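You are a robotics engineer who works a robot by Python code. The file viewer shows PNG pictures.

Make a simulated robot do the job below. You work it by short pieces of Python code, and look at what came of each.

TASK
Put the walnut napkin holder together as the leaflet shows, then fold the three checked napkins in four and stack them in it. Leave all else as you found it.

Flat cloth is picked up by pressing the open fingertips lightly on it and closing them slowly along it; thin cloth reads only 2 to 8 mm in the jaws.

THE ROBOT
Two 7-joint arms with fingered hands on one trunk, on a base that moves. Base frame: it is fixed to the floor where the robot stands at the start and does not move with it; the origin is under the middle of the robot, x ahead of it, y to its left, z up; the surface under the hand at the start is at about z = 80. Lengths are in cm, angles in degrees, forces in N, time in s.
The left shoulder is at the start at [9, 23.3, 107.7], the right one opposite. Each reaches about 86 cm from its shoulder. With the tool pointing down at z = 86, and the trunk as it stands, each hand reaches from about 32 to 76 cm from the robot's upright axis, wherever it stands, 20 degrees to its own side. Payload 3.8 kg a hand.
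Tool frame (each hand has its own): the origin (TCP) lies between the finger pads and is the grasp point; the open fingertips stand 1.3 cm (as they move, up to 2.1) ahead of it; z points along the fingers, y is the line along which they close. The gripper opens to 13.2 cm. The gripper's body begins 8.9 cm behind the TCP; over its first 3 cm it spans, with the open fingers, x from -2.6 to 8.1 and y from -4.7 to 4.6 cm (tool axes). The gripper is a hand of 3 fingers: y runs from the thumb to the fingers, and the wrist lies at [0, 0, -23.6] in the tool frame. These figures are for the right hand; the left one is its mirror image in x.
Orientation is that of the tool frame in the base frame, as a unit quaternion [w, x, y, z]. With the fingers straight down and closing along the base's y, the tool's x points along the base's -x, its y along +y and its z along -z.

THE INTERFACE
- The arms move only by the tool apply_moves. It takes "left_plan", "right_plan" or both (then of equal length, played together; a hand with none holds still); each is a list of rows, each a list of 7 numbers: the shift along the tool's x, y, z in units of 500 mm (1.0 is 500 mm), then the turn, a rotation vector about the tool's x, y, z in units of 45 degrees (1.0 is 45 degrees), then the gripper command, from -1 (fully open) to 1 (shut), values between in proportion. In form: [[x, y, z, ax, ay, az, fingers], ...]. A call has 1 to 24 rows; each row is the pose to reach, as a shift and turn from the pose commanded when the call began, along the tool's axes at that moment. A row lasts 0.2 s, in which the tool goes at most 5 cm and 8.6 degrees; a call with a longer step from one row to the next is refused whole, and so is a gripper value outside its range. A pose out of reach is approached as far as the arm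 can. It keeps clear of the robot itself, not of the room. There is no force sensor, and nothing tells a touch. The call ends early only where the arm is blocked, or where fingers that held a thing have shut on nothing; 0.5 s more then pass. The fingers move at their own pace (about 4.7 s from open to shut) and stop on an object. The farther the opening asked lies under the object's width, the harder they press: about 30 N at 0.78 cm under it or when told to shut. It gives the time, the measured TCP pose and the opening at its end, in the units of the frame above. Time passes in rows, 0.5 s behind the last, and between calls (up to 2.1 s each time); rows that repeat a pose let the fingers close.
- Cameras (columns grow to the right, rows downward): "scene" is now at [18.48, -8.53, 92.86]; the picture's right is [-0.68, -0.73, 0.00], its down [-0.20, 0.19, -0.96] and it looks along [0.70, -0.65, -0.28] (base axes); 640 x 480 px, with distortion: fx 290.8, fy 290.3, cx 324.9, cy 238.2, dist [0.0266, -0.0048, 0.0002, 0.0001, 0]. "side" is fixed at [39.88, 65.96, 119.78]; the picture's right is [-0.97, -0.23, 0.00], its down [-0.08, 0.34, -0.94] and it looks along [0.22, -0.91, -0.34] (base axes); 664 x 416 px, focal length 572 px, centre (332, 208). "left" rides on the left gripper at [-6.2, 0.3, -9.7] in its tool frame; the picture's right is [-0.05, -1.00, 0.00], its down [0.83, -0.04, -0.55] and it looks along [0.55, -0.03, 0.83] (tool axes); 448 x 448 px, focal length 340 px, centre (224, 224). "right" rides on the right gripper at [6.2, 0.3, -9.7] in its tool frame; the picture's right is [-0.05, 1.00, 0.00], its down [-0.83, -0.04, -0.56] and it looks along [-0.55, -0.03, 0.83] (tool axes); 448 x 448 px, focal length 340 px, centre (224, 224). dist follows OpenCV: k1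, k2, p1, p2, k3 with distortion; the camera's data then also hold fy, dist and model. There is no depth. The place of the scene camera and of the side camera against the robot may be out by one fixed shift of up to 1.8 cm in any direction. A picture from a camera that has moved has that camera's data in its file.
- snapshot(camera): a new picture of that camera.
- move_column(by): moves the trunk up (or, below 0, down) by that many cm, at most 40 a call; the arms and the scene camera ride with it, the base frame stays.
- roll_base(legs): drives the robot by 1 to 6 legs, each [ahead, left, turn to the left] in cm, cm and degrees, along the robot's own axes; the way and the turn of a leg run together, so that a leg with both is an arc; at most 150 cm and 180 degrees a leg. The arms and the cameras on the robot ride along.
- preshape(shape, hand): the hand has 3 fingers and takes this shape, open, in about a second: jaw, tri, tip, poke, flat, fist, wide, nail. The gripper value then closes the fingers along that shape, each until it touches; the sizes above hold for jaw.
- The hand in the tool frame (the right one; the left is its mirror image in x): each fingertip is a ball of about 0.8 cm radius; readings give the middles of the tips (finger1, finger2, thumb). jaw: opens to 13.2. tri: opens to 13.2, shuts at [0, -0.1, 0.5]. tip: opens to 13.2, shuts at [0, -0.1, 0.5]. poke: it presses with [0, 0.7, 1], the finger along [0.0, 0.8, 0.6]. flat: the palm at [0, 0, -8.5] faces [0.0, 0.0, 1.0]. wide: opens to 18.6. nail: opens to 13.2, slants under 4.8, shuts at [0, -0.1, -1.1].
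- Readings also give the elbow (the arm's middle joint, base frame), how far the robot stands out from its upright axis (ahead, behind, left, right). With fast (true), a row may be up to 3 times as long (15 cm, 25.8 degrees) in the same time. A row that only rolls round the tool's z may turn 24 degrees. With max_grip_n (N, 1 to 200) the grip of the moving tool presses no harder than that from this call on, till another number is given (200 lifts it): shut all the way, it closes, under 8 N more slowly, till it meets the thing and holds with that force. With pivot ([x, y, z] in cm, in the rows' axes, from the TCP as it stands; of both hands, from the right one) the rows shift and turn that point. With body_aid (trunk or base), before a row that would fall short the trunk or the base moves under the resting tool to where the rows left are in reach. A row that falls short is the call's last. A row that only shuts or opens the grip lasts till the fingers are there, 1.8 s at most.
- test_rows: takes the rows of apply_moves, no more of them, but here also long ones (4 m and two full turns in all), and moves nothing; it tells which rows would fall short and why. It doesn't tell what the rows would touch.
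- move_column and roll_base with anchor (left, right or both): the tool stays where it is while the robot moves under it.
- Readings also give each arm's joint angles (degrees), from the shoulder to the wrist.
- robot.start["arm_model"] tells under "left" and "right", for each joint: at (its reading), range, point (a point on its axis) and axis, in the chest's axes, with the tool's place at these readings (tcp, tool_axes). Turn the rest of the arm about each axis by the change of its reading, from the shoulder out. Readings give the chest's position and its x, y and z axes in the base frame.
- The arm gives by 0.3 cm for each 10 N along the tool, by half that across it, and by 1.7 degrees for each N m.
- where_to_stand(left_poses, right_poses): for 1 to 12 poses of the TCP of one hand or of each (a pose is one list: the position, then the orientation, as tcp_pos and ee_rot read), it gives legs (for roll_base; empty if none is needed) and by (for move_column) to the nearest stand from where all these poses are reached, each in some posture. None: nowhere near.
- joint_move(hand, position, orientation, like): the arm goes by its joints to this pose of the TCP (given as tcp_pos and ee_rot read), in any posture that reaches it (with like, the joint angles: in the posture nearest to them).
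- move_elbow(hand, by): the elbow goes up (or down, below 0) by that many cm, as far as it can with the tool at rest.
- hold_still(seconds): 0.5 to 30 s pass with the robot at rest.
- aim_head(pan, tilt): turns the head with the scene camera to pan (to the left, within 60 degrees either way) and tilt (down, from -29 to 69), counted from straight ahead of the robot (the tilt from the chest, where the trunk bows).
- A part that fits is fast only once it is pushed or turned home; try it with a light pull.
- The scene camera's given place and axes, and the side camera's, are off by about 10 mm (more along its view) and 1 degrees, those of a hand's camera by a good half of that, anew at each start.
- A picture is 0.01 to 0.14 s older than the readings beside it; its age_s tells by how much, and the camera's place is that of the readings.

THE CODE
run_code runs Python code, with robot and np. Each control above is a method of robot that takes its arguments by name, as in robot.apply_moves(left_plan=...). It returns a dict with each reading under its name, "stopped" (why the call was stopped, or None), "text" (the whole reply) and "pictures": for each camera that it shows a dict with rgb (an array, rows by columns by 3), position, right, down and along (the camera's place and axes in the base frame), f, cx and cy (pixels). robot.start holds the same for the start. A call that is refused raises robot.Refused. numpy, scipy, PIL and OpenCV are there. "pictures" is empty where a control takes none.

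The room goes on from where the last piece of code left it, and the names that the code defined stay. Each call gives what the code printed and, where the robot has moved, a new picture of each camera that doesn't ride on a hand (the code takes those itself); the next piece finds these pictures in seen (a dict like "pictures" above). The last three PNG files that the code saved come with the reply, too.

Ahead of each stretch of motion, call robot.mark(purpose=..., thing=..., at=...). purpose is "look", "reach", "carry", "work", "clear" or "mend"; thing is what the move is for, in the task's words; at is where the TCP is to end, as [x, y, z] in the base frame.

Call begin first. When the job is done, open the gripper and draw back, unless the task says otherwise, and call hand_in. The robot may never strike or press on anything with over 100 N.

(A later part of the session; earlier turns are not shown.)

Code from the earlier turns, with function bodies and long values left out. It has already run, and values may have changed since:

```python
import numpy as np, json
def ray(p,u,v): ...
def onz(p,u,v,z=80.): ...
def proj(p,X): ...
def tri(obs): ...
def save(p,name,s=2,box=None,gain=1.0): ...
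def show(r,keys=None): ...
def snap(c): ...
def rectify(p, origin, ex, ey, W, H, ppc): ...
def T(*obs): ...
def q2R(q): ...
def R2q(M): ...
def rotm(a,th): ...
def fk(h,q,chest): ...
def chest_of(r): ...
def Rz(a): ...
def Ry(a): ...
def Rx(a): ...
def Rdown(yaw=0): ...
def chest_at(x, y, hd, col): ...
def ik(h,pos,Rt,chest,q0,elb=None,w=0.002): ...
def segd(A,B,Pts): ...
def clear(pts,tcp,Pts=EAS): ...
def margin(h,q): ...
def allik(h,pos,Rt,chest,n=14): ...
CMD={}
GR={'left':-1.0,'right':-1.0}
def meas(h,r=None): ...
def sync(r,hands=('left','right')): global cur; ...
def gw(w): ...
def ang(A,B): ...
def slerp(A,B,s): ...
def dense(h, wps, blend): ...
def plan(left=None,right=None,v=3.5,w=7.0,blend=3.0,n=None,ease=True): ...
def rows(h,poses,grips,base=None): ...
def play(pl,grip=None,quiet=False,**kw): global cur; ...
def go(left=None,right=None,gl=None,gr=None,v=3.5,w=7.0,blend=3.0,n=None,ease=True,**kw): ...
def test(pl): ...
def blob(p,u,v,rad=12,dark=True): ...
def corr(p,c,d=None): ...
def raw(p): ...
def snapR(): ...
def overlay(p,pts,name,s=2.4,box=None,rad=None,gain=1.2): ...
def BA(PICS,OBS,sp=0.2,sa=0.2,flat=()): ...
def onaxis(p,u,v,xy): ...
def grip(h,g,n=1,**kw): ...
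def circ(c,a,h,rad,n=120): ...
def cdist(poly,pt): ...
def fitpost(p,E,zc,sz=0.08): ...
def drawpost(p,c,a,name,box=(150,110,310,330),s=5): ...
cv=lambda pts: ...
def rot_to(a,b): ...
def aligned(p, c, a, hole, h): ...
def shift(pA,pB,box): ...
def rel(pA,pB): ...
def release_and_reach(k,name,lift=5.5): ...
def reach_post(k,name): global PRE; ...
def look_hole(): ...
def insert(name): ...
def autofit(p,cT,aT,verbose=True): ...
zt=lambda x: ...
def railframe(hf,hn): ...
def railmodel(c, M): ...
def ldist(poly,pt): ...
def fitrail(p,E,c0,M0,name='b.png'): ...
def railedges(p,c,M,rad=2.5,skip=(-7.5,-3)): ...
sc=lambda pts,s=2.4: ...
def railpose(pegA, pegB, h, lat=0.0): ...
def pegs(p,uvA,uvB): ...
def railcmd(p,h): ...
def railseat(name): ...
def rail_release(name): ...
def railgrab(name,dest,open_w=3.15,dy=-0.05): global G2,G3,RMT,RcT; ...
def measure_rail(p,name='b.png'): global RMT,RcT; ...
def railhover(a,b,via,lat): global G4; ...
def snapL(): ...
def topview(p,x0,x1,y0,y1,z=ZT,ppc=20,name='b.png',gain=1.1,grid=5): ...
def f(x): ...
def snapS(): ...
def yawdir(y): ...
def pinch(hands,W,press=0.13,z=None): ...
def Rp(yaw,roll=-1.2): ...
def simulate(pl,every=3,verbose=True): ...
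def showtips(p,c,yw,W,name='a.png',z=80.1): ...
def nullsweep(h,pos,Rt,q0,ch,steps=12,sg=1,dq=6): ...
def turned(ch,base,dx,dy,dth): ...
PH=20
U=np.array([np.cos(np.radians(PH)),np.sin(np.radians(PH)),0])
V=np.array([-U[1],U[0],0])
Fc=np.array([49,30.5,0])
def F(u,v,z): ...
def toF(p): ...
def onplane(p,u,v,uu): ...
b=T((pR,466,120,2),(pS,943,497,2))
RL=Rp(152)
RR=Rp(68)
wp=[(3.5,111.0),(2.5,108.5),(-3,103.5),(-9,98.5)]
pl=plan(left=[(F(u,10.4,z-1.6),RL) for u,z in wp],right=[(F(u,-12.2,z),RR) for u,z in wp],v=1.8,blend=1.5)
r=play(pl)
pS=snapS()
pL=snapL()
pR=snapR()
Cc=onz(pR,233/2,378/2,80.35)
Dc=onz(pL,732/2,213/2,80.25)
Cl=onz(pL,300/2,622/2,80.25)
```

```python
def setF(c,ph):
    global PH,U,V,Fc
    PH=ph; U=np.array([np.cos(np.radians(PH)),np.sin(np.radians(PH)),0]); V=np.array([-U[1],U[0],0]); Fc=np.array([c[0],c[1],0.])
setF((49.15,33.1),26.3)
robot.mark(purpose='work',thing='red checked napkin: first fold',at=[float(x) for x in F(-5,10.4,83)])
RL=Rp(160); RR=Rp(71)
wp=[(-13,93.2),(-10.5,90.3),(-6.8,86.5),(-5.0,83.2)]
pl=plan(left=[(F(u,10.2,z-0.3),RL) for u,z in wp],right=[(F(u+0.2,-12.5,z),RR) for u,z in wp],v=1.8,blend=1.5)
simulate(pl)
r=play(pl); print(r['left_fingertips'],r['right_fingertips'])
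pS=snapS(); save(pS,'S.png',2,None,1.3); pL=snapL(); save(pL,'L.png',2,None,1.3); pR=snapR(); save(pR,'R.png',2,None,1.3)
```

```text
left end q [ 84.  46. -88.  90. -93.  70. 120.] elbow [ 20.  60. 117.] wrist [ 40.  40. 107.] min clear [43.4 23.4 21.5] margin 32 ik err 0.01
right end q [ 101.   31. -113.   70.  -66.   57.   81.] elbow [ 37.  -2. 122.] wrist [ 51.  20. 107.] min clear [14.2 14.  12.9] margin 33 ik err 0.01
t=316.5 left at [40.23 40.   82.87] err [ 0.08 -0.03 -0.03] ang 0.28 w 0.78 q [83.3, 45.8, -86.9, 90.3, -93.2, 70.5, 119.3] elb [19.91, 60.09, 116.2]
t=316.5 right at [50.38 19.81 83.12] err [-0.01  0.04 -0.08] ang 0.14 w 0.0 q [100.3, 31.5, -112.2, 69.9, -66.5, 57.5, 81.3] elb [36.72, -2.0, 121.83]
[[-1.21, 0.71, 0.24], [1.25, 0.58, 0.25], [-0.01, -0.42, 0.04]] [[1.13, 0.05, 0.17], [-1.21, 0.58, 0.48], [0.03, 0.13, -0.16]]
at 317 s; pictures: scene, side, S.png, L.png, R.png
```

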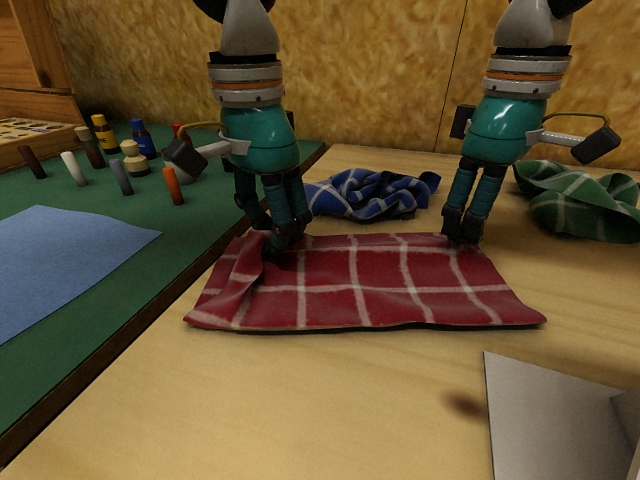

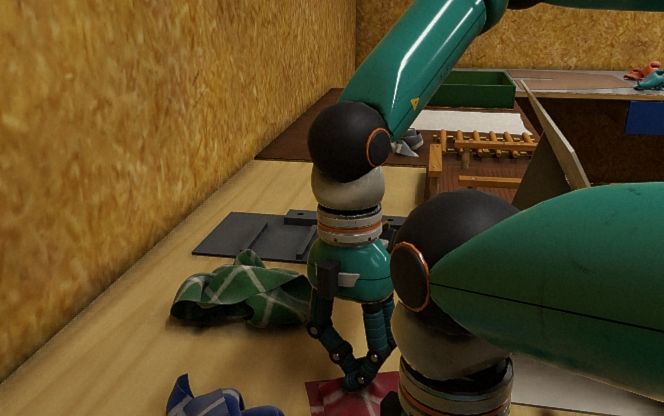

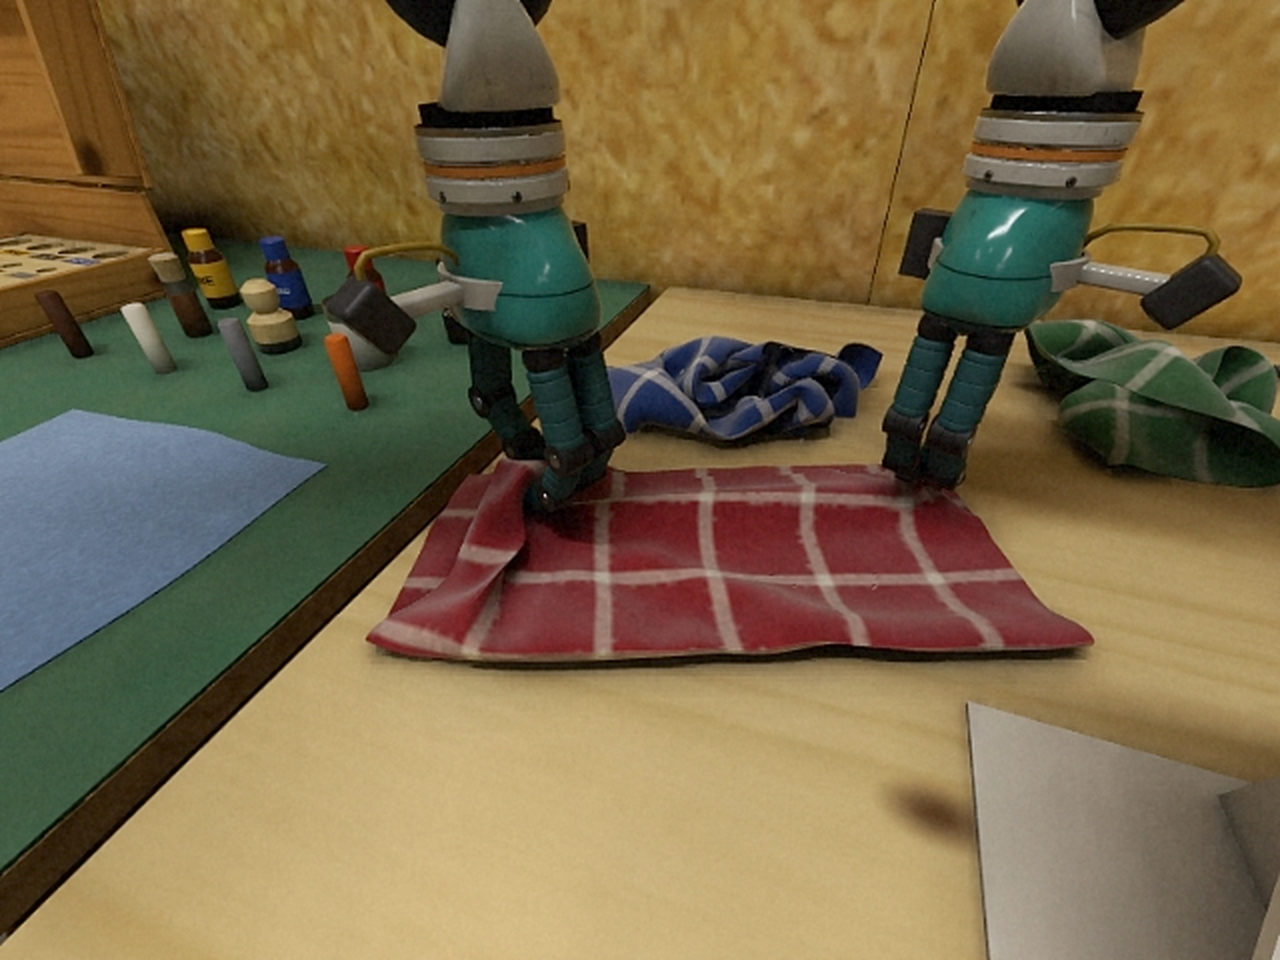

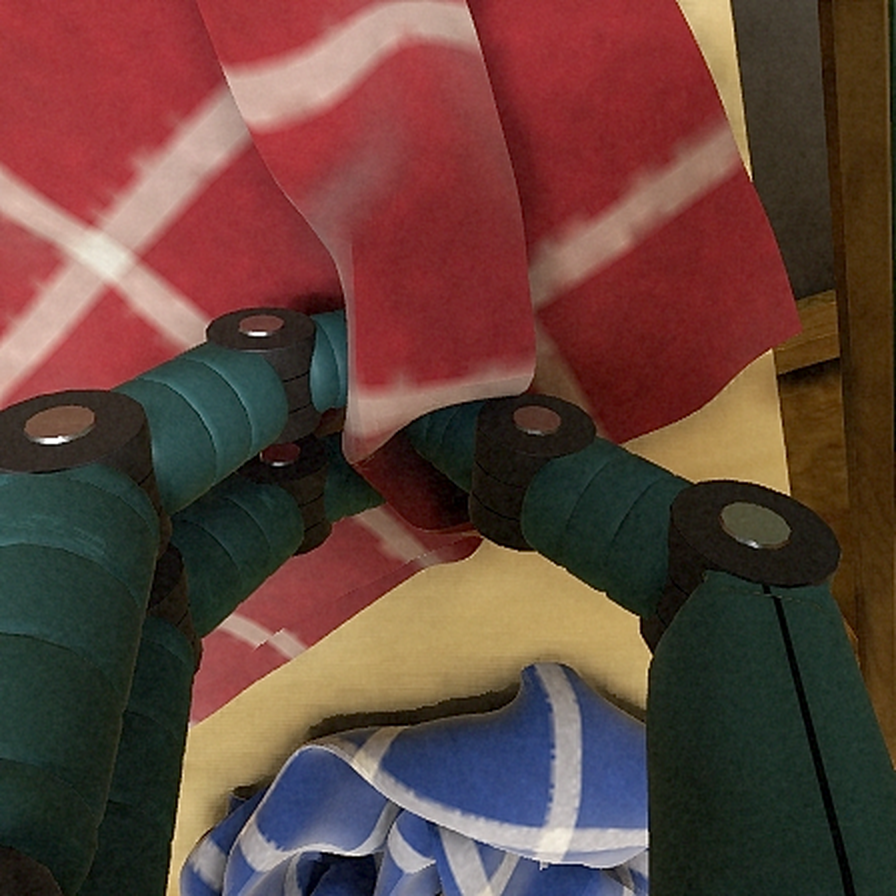

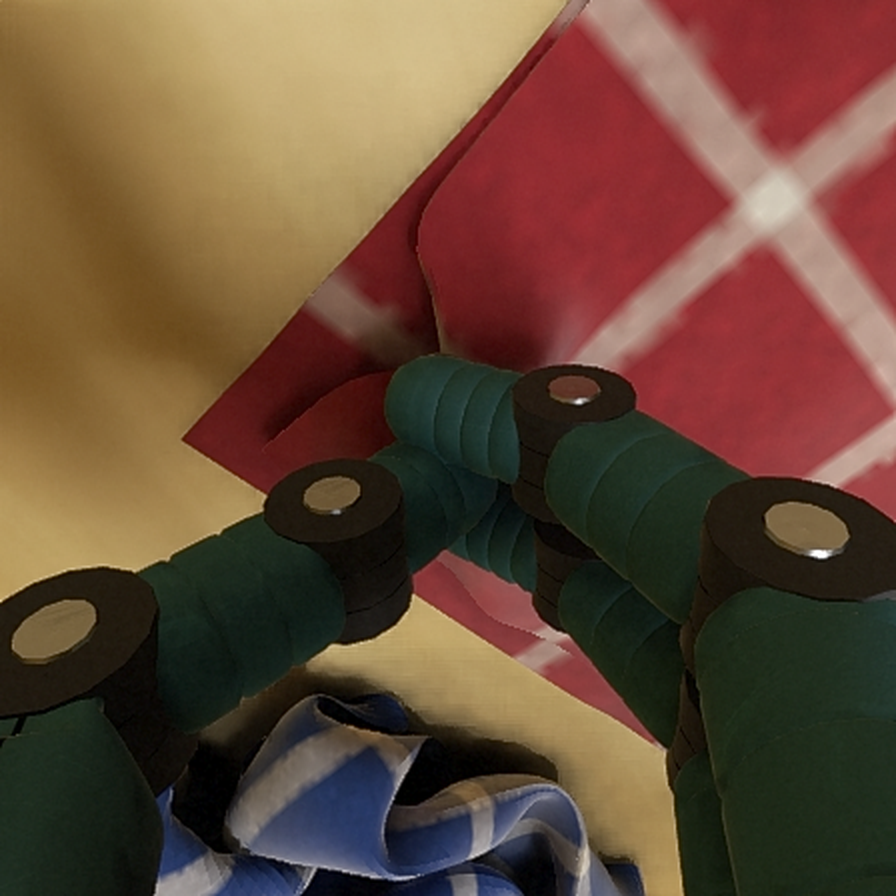

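```python
def unpinch(spec,lift=3.0):
    # spec: hand -> (pos at touch, R, final opening); the fingers stay put, the thumb strokes outward
    pl={};G={}
    for h,(p,Rr,Wf) in spec.items():
        p0,R0=CMD[h]; d=Rr[:,1].copy(); d[2]=0; d/=np.linalg.norm(d)
        P=[(p0+(p-p0)*s,slerp(R0,Rr,s)) for s in (0.4,0.8,1.0)]; g=[GR[h]]*3
        for w in np.linspace(1.3,Wf,7):
            P.append((p-d*((w+1.6)/2-0.7),Rr)); g.append(gw(w))
        P.append(P[-1]); g.append(g[-1]); q=P[-1][0]
        if lift:
            for s in (0.3,1.0): P.append((q+[0,0,lift*s],Rr)); g.append(g[-1])
        pl[h]=P;G[h]=g
    return play(pl,G)
robot.mark(purpose='clear',thing='red checked napkin: let go of the first fold',at=[float(x) for x in F(-3,12,85)])
r=unpinch({'left':(F(-4.8,10.2,81.42),RL,4.6),'right':(F(-4.4,-12.5,81.64),RR,2.6)},lift=4.0)
pS=snapS(); save(pS,'S.png',2,None,1.3); pL=snapL(); save(pL,'L.png',2,None,1.3); pR=snapR(); save(pR,'R.png',2,None,1.3)
```

```text
t=320.0 left at [41.1  42.41 85.35] err [-0.05  0.04 -0.07] ang 0.28 w 4.55 q [85.0, 48.7, -86.5, 89.0, -89.9, 71.7, 114.9] elb [19.22, 61.11, 118.0]
t=320.0 right at [52.05 19.47 85.59] err [-0.02 -0.02 -0.05] ang 0.19 w 2.65 q [100.9, 32.0, -110.6, 66.5, -64.9, 61.1, 77.7] elb [36.5, -2.21, 122.6]
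at 320 s; pictures: scene, side, S.png, L.png, R.png
```

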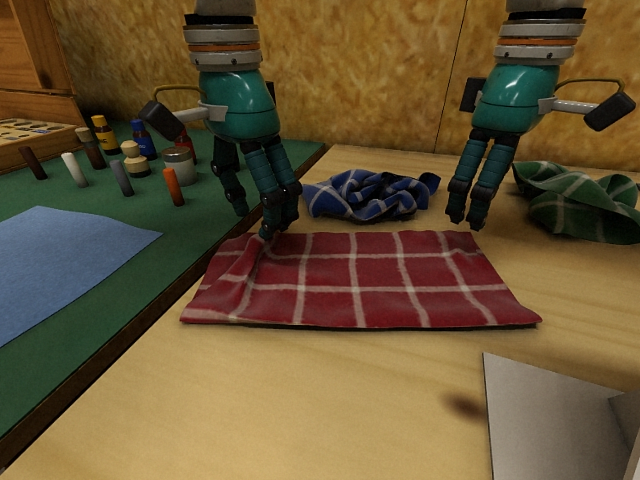

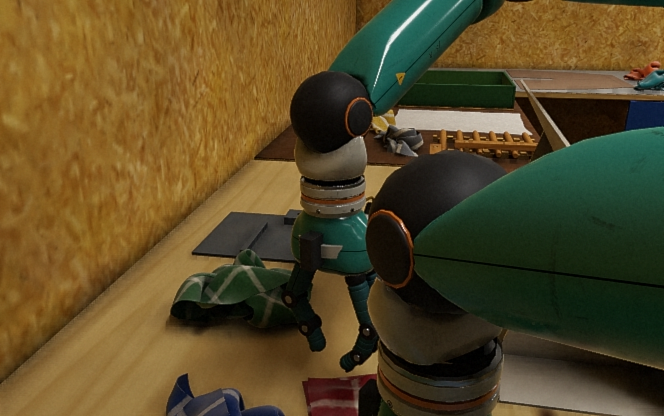

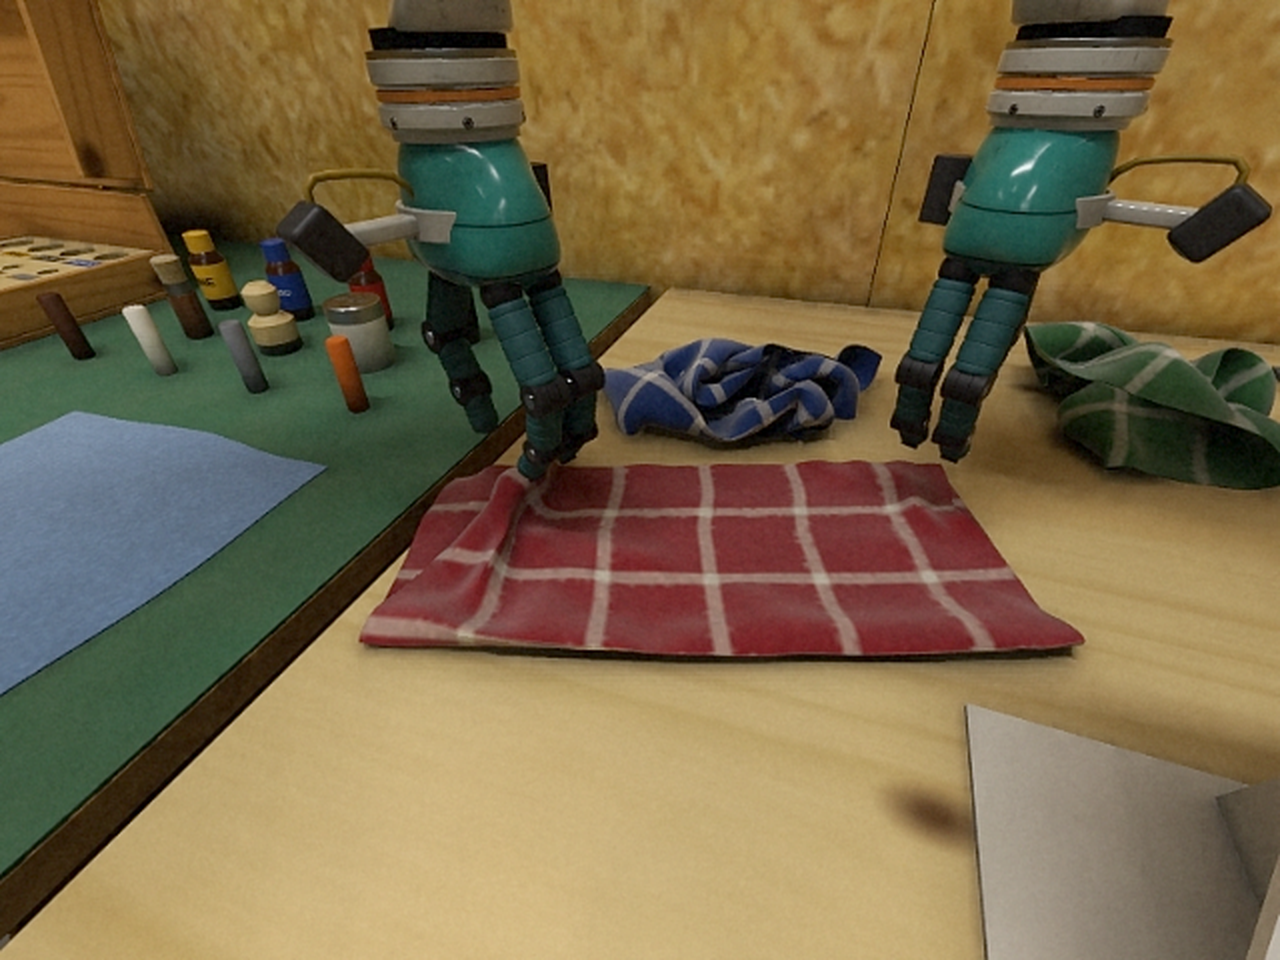

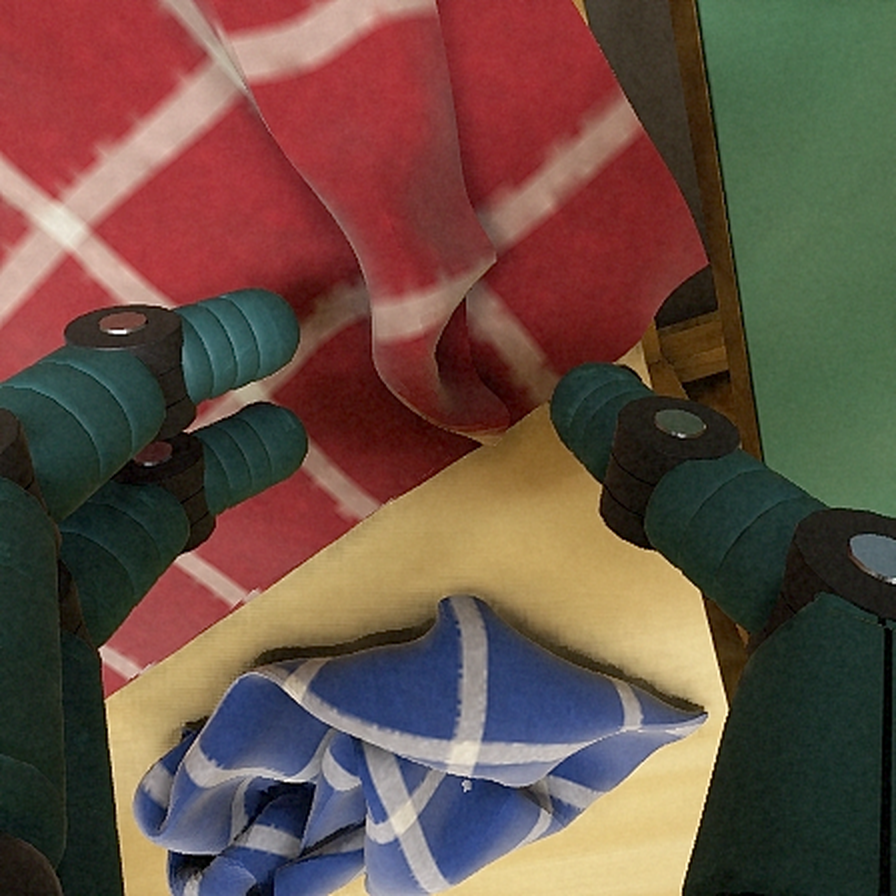

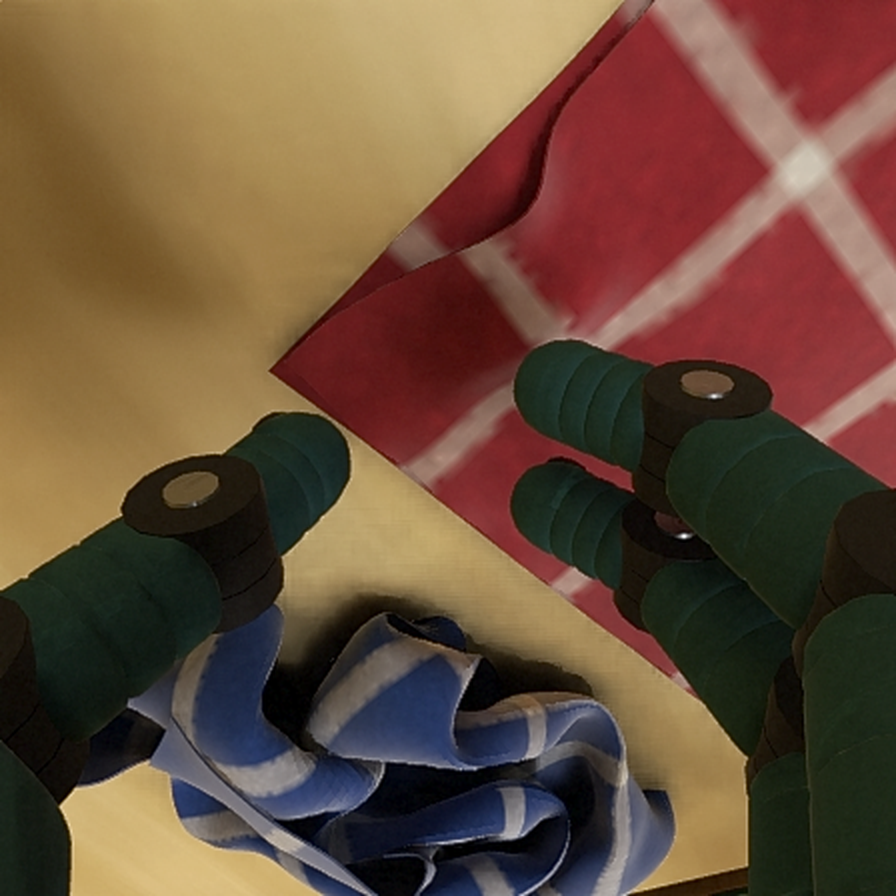

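```python
save(pS,'S.png',7,(170,215,320,335),1.4)
for name,uv in [('line end',(495,258)),('tip',(508,425)),('ridge',(375,340)),('line2 end',(435,5)),('ridge2',(245,70)),('D',(708,266))]:
    print(name,[toF(onz(pL,uv[0]/2,uv[1]/2,z)) for z in (80.4,81.5,82.5,83.5)])
pts=[onz(pL,495/2,258/2,z) for z in (80.4,81.5,82.5,83.5)]+[onz(pL,435/2,5/2,z) for z in (80.4,81.5,82.5)]+[onz(pL,375/2,340/2,z) for z in (81.5,82.5,83.5)]
overlay(pS,pts,'a.png',7,(170,215,320,335),0.1,1.4)
print(toF(meas('left')[0]))
```

```text
line end [array([-3.1, 13.8, 80.4]), array([-3.4, 14. , 81.5]), array([-3.7, 14.2, 82.5]), array([-3.9, 14.4, 83.5])]
tip [array([ 0.6, 11.1, 80.4]), array([ 0. , 11.5, 81.5]), array([-0.5, 11.8, 82.5]), array([-1. , 12.2, 83.5])]
ridge [array([-3.5, 10.3, 80.4]), array([-3.8, 10.7, 81.5]), array([-4.1, 11.1, 82.5]), array([-4.3, 11.5, 83.5])]
line2 end [array([-7.5, 16.2, 80.4]), array([-7.5, 16.2, 81.5]), array([-7.5, 16.2, 82.5]), array([-7.5, 16.3, 83.5])]
ridge2 [array([-9.4, 12.6, 80.4]), array([-9.2, 12.9, 81.5]), array([-9.1, 13.2, 82.5]), array([-9. , 13.4, 83.5])]
D [array([ 0.4, 17.3, 80.4]), array([-0.2, 17.2, 81.5]), array([-0.7, 17.2, 82.5]), array([-1.2, 17.1, 83.5])]
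[-3.1 11.9 85.4]
at 320 s; pictures: S.png, a.png
```

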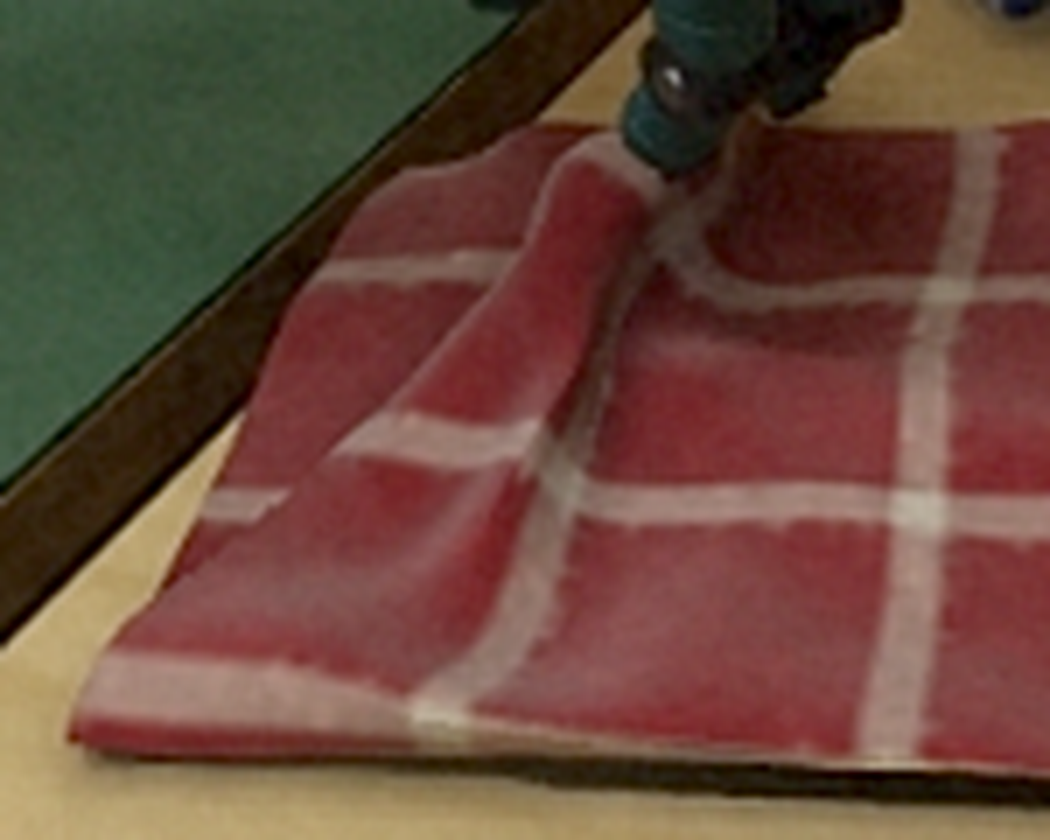

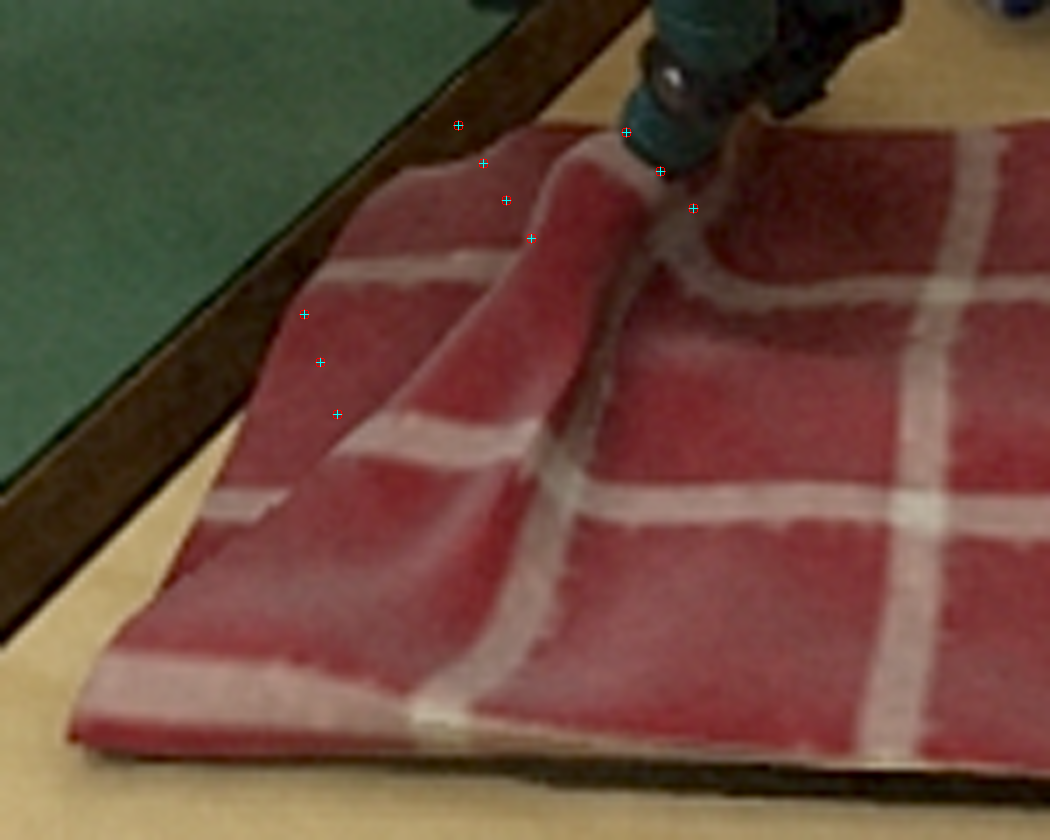

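```python
ims=[snapL() for i in range(6)]; pL=dict(ims[0]); pL['rgb']=np.mean([i['rgb'].astype(float) for i in ims],0).astype(np.uint8)
save(pL,'L.png',7,(150,90,300,240),1.7)
pR=snapR(); save(pR,'R.png',2,None,1.3)
```

```text
at 320 s; pictures: L.png, R.png
```

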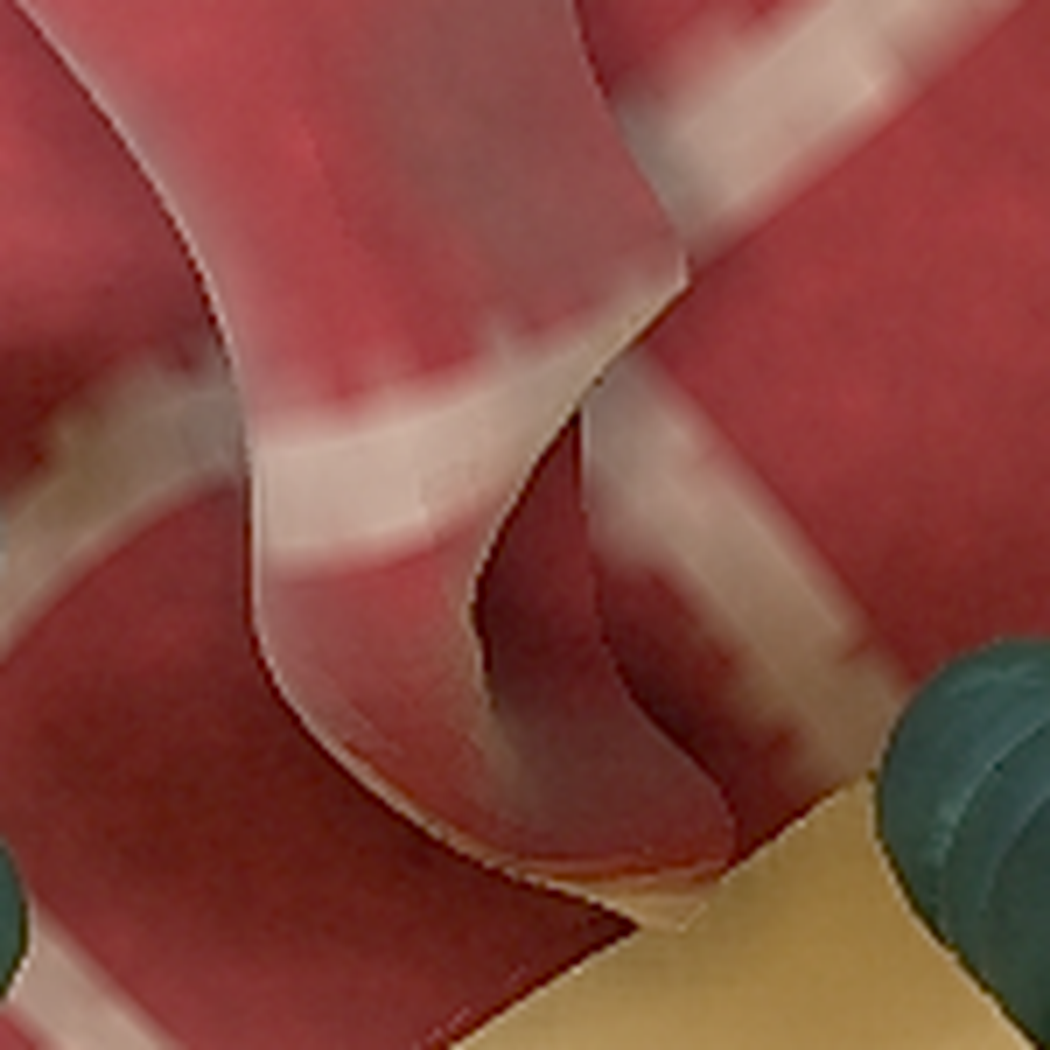

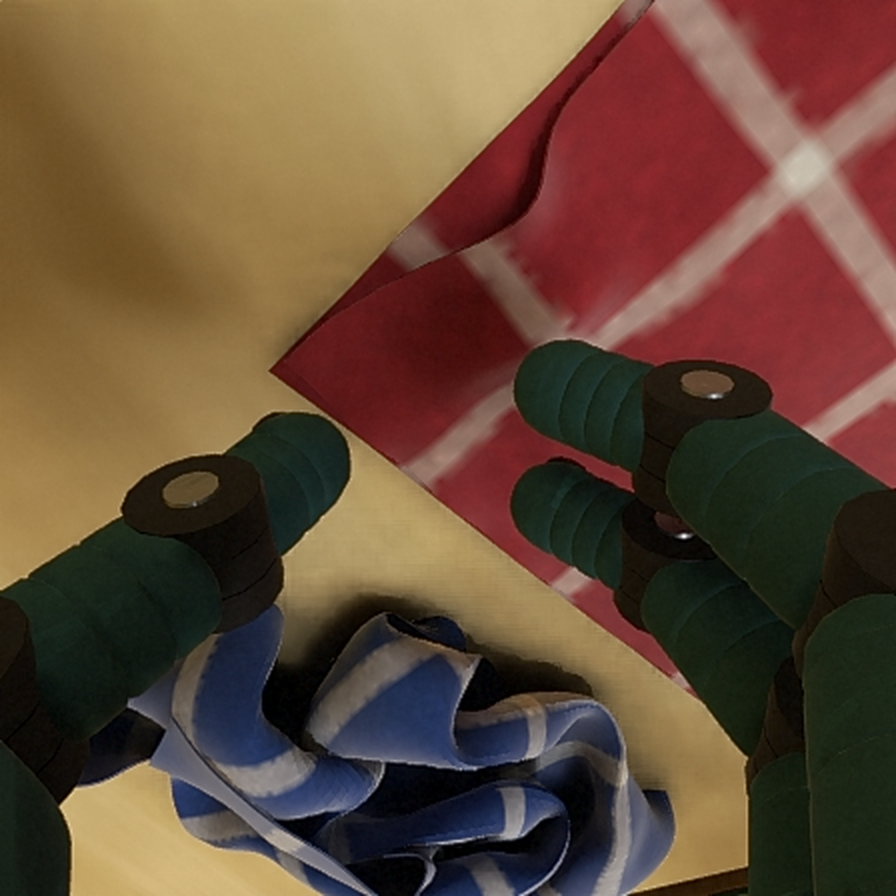

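```python
yw=194; d=yawdir(yw); Rr=Rp(yw,-1.8); W0=3.0
th=F(-1.4,11.5,0); c=th+d*(W0+1.7)/2
robot.mark(purpose='mend',thing='red checked napkin: stroke the curled corner flat',at=[float(c[0]),float(c[1]),81.35])
pl=plan(left=[(np.r_[c[:2],85.0],Rr),(np.r_[c[:2],81.35],Rr)],v=1.5,w=8,blend=0.8)
simulate(pl)
r=play(pl,{'left':gw(W0)}); print(r['left_fingertips'])
pL=snapL(); save(pL,'L.png',2,None,1.4); pS=snapS(); save(pS,'S.png',7,(170,195,320,335),1.4)
```

```text
left end q [ 83.  42. -88.  80. -92.  69. 147.] elbow [ 21.  58. 115.] wrist [ 43.  41. 105.] min clear [42.3 28.4 28.4] margin 24 ik err 0.0
t=321.9 left at [43.39 40.52 81.45] err [0.02 0.01 0.1 ] ang 0.14 w 2.95 q [82.2, 41.6, -86.8, 80.3, -92.1, 69.0, 147.2] elb [20.81, 58.39, 115.11]
[[-1.14, 2.22, 0.59], [1.22, 2.28, 0.54], [0.11, -2.41, 0.32]]
at 322 s; pictures: scene, side, L.png, S.png
```

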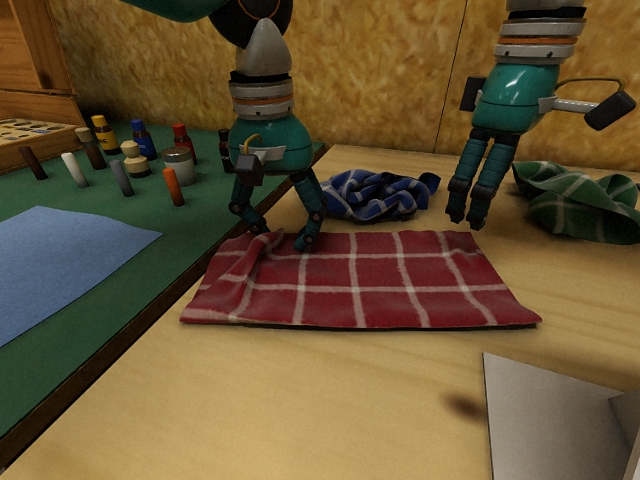

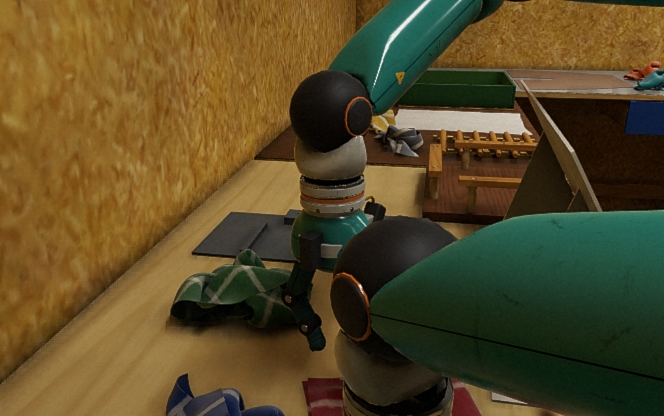

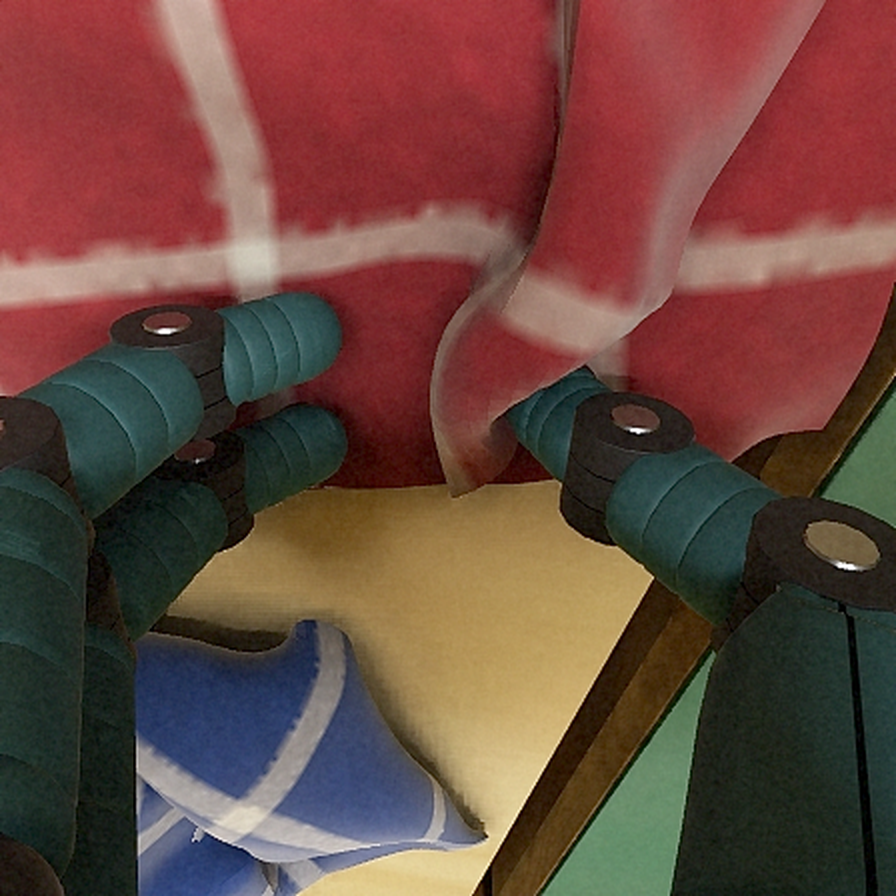

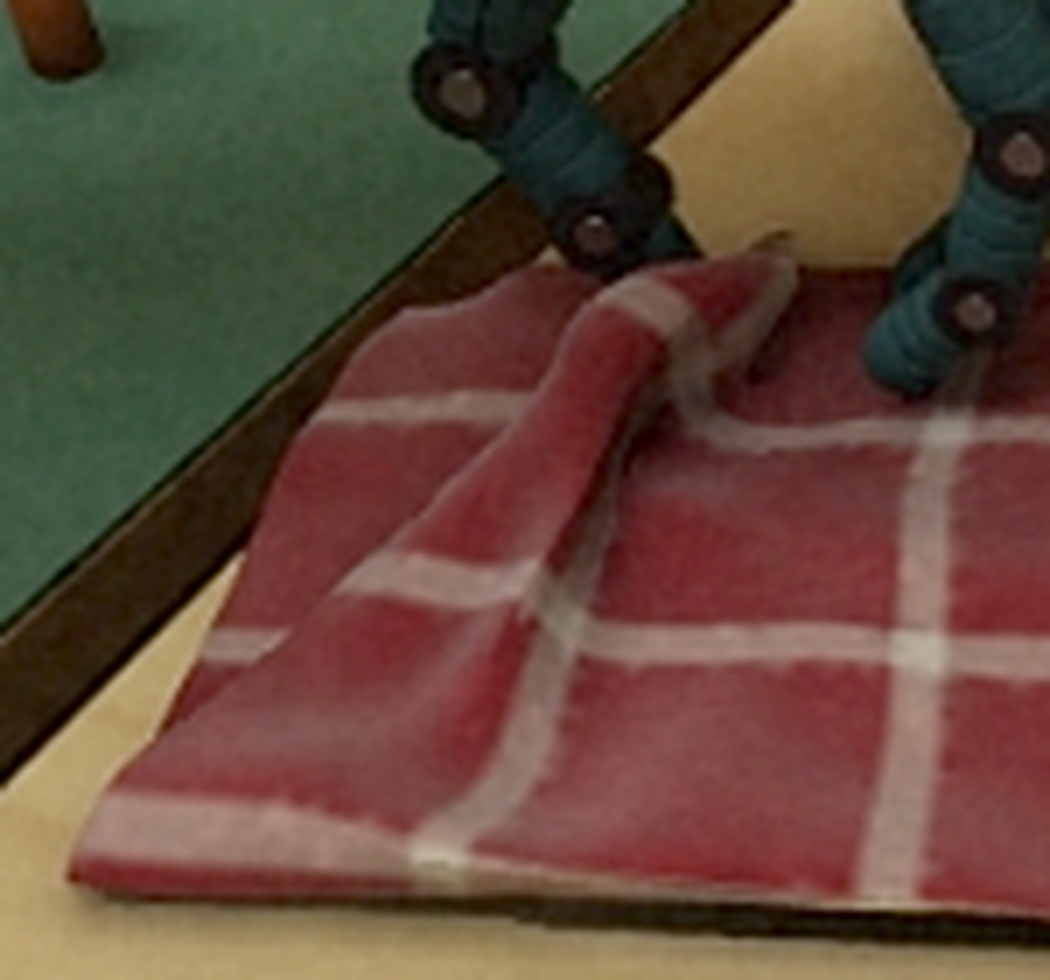

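```python
p0=CMD['left'][0].copy(); p0[2]=81.25
ws=[3.5,4.0,4.5,5.0]
r=play({'left':[(p0-d*(w-W0)/2,Rr) for w in ws]},{'left':[gw(w) for w in ws]}); print(r['left_fingertips'])
pL=snapL(); save(pL,'L.png',2,None,1.4); pS=snapS(); save(pS,'S.png',7,(170,195,320,335),1.4)
```

```text
t=323.1 left at [43.21 41.47 81.35] err [ 0.08 -0.01  0.1 ] ang 0.14 w 5.47 q [81.9, 42.8, -86.8, 80.7, -92.1, 68.8, 146.4] elb [20.43, 59.0, 115.11]
[[-1.22, 3.2, 0.49], [1.18, 3.44, 0.47], [-0.08, -3.82, 0.33]]
at 324 s; pictures: scene, side, L.png, S.png
```

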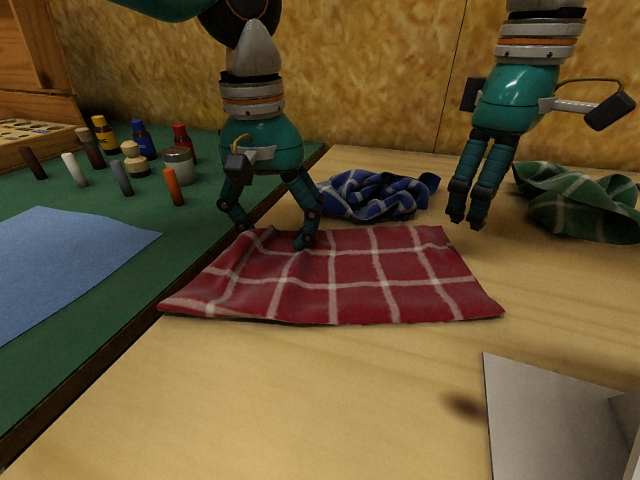

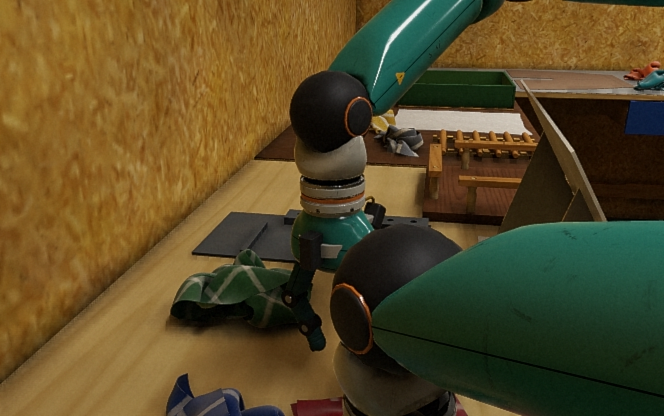

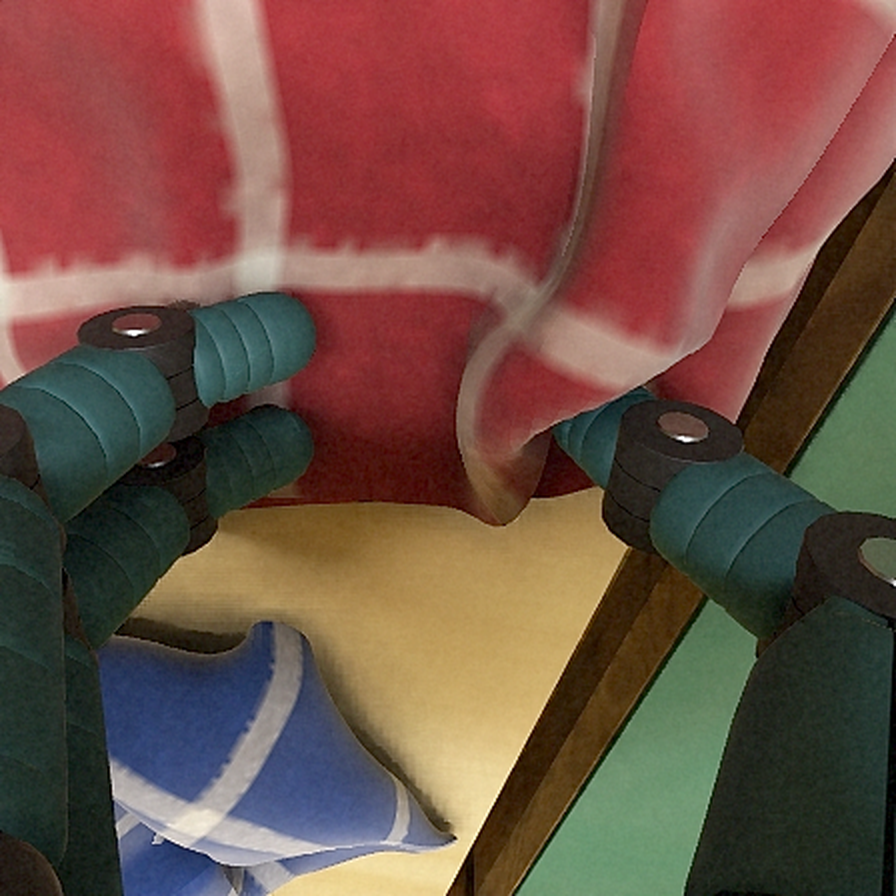

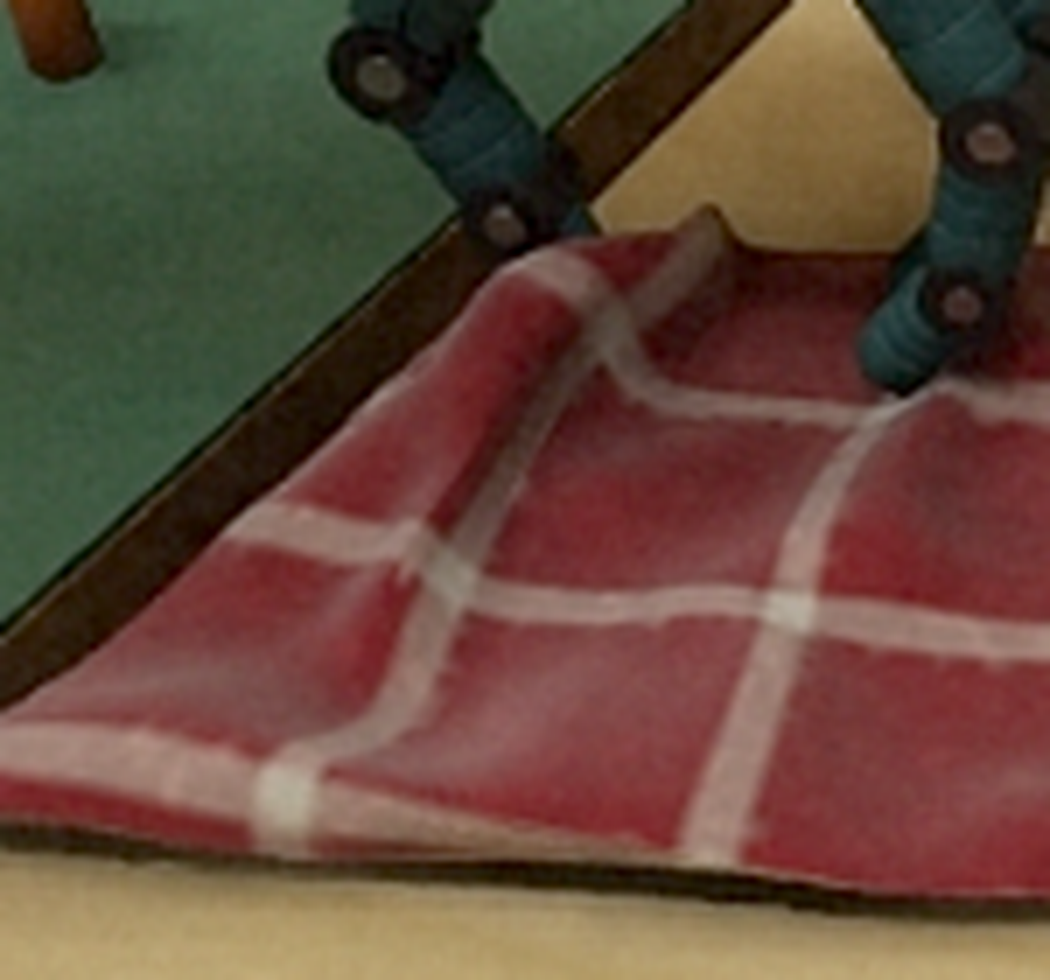

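```python
robot.mark(purpose='clear',thing='red checked napkin',at=[42,50,97])
p0=CMD['left'][0]
pl=plan(left=[(p0+[0,0.2,4],Rr),(np.array([42,50,97.]),Rp(140))],v=3,w=8,blend=2)
simulate(pl); r=play(pl)
pL=snapL(); save(pL,'L.png',2,None,1.4); pS=snapS(); save(pS,'S.png',3,(130,170,560,380),1.4)
topview(pS,22,62,5,55,80.6,20,'b.png',1.4,5);
```

```text
left end q [ 91.  59. -80.  87. -81.  84.  83.] elbow [ 16.  64. 123.] wrist [ 42.  50. 121.] min clear [43.  29.3 29.3] margin 25 ik err 0.01
t=326.8 left at [41.98 50.05 97.03] err [-0.02  0.05  0.03] ang 0.33 w 5.08 q [90.9, 59.5, -79.0, 87.0, -81.9, 84.3, 83.5] elb [15.9, 64.4, 123.19]
at 327 s; pictures: scene, side, L.png, S.png, b.png
```

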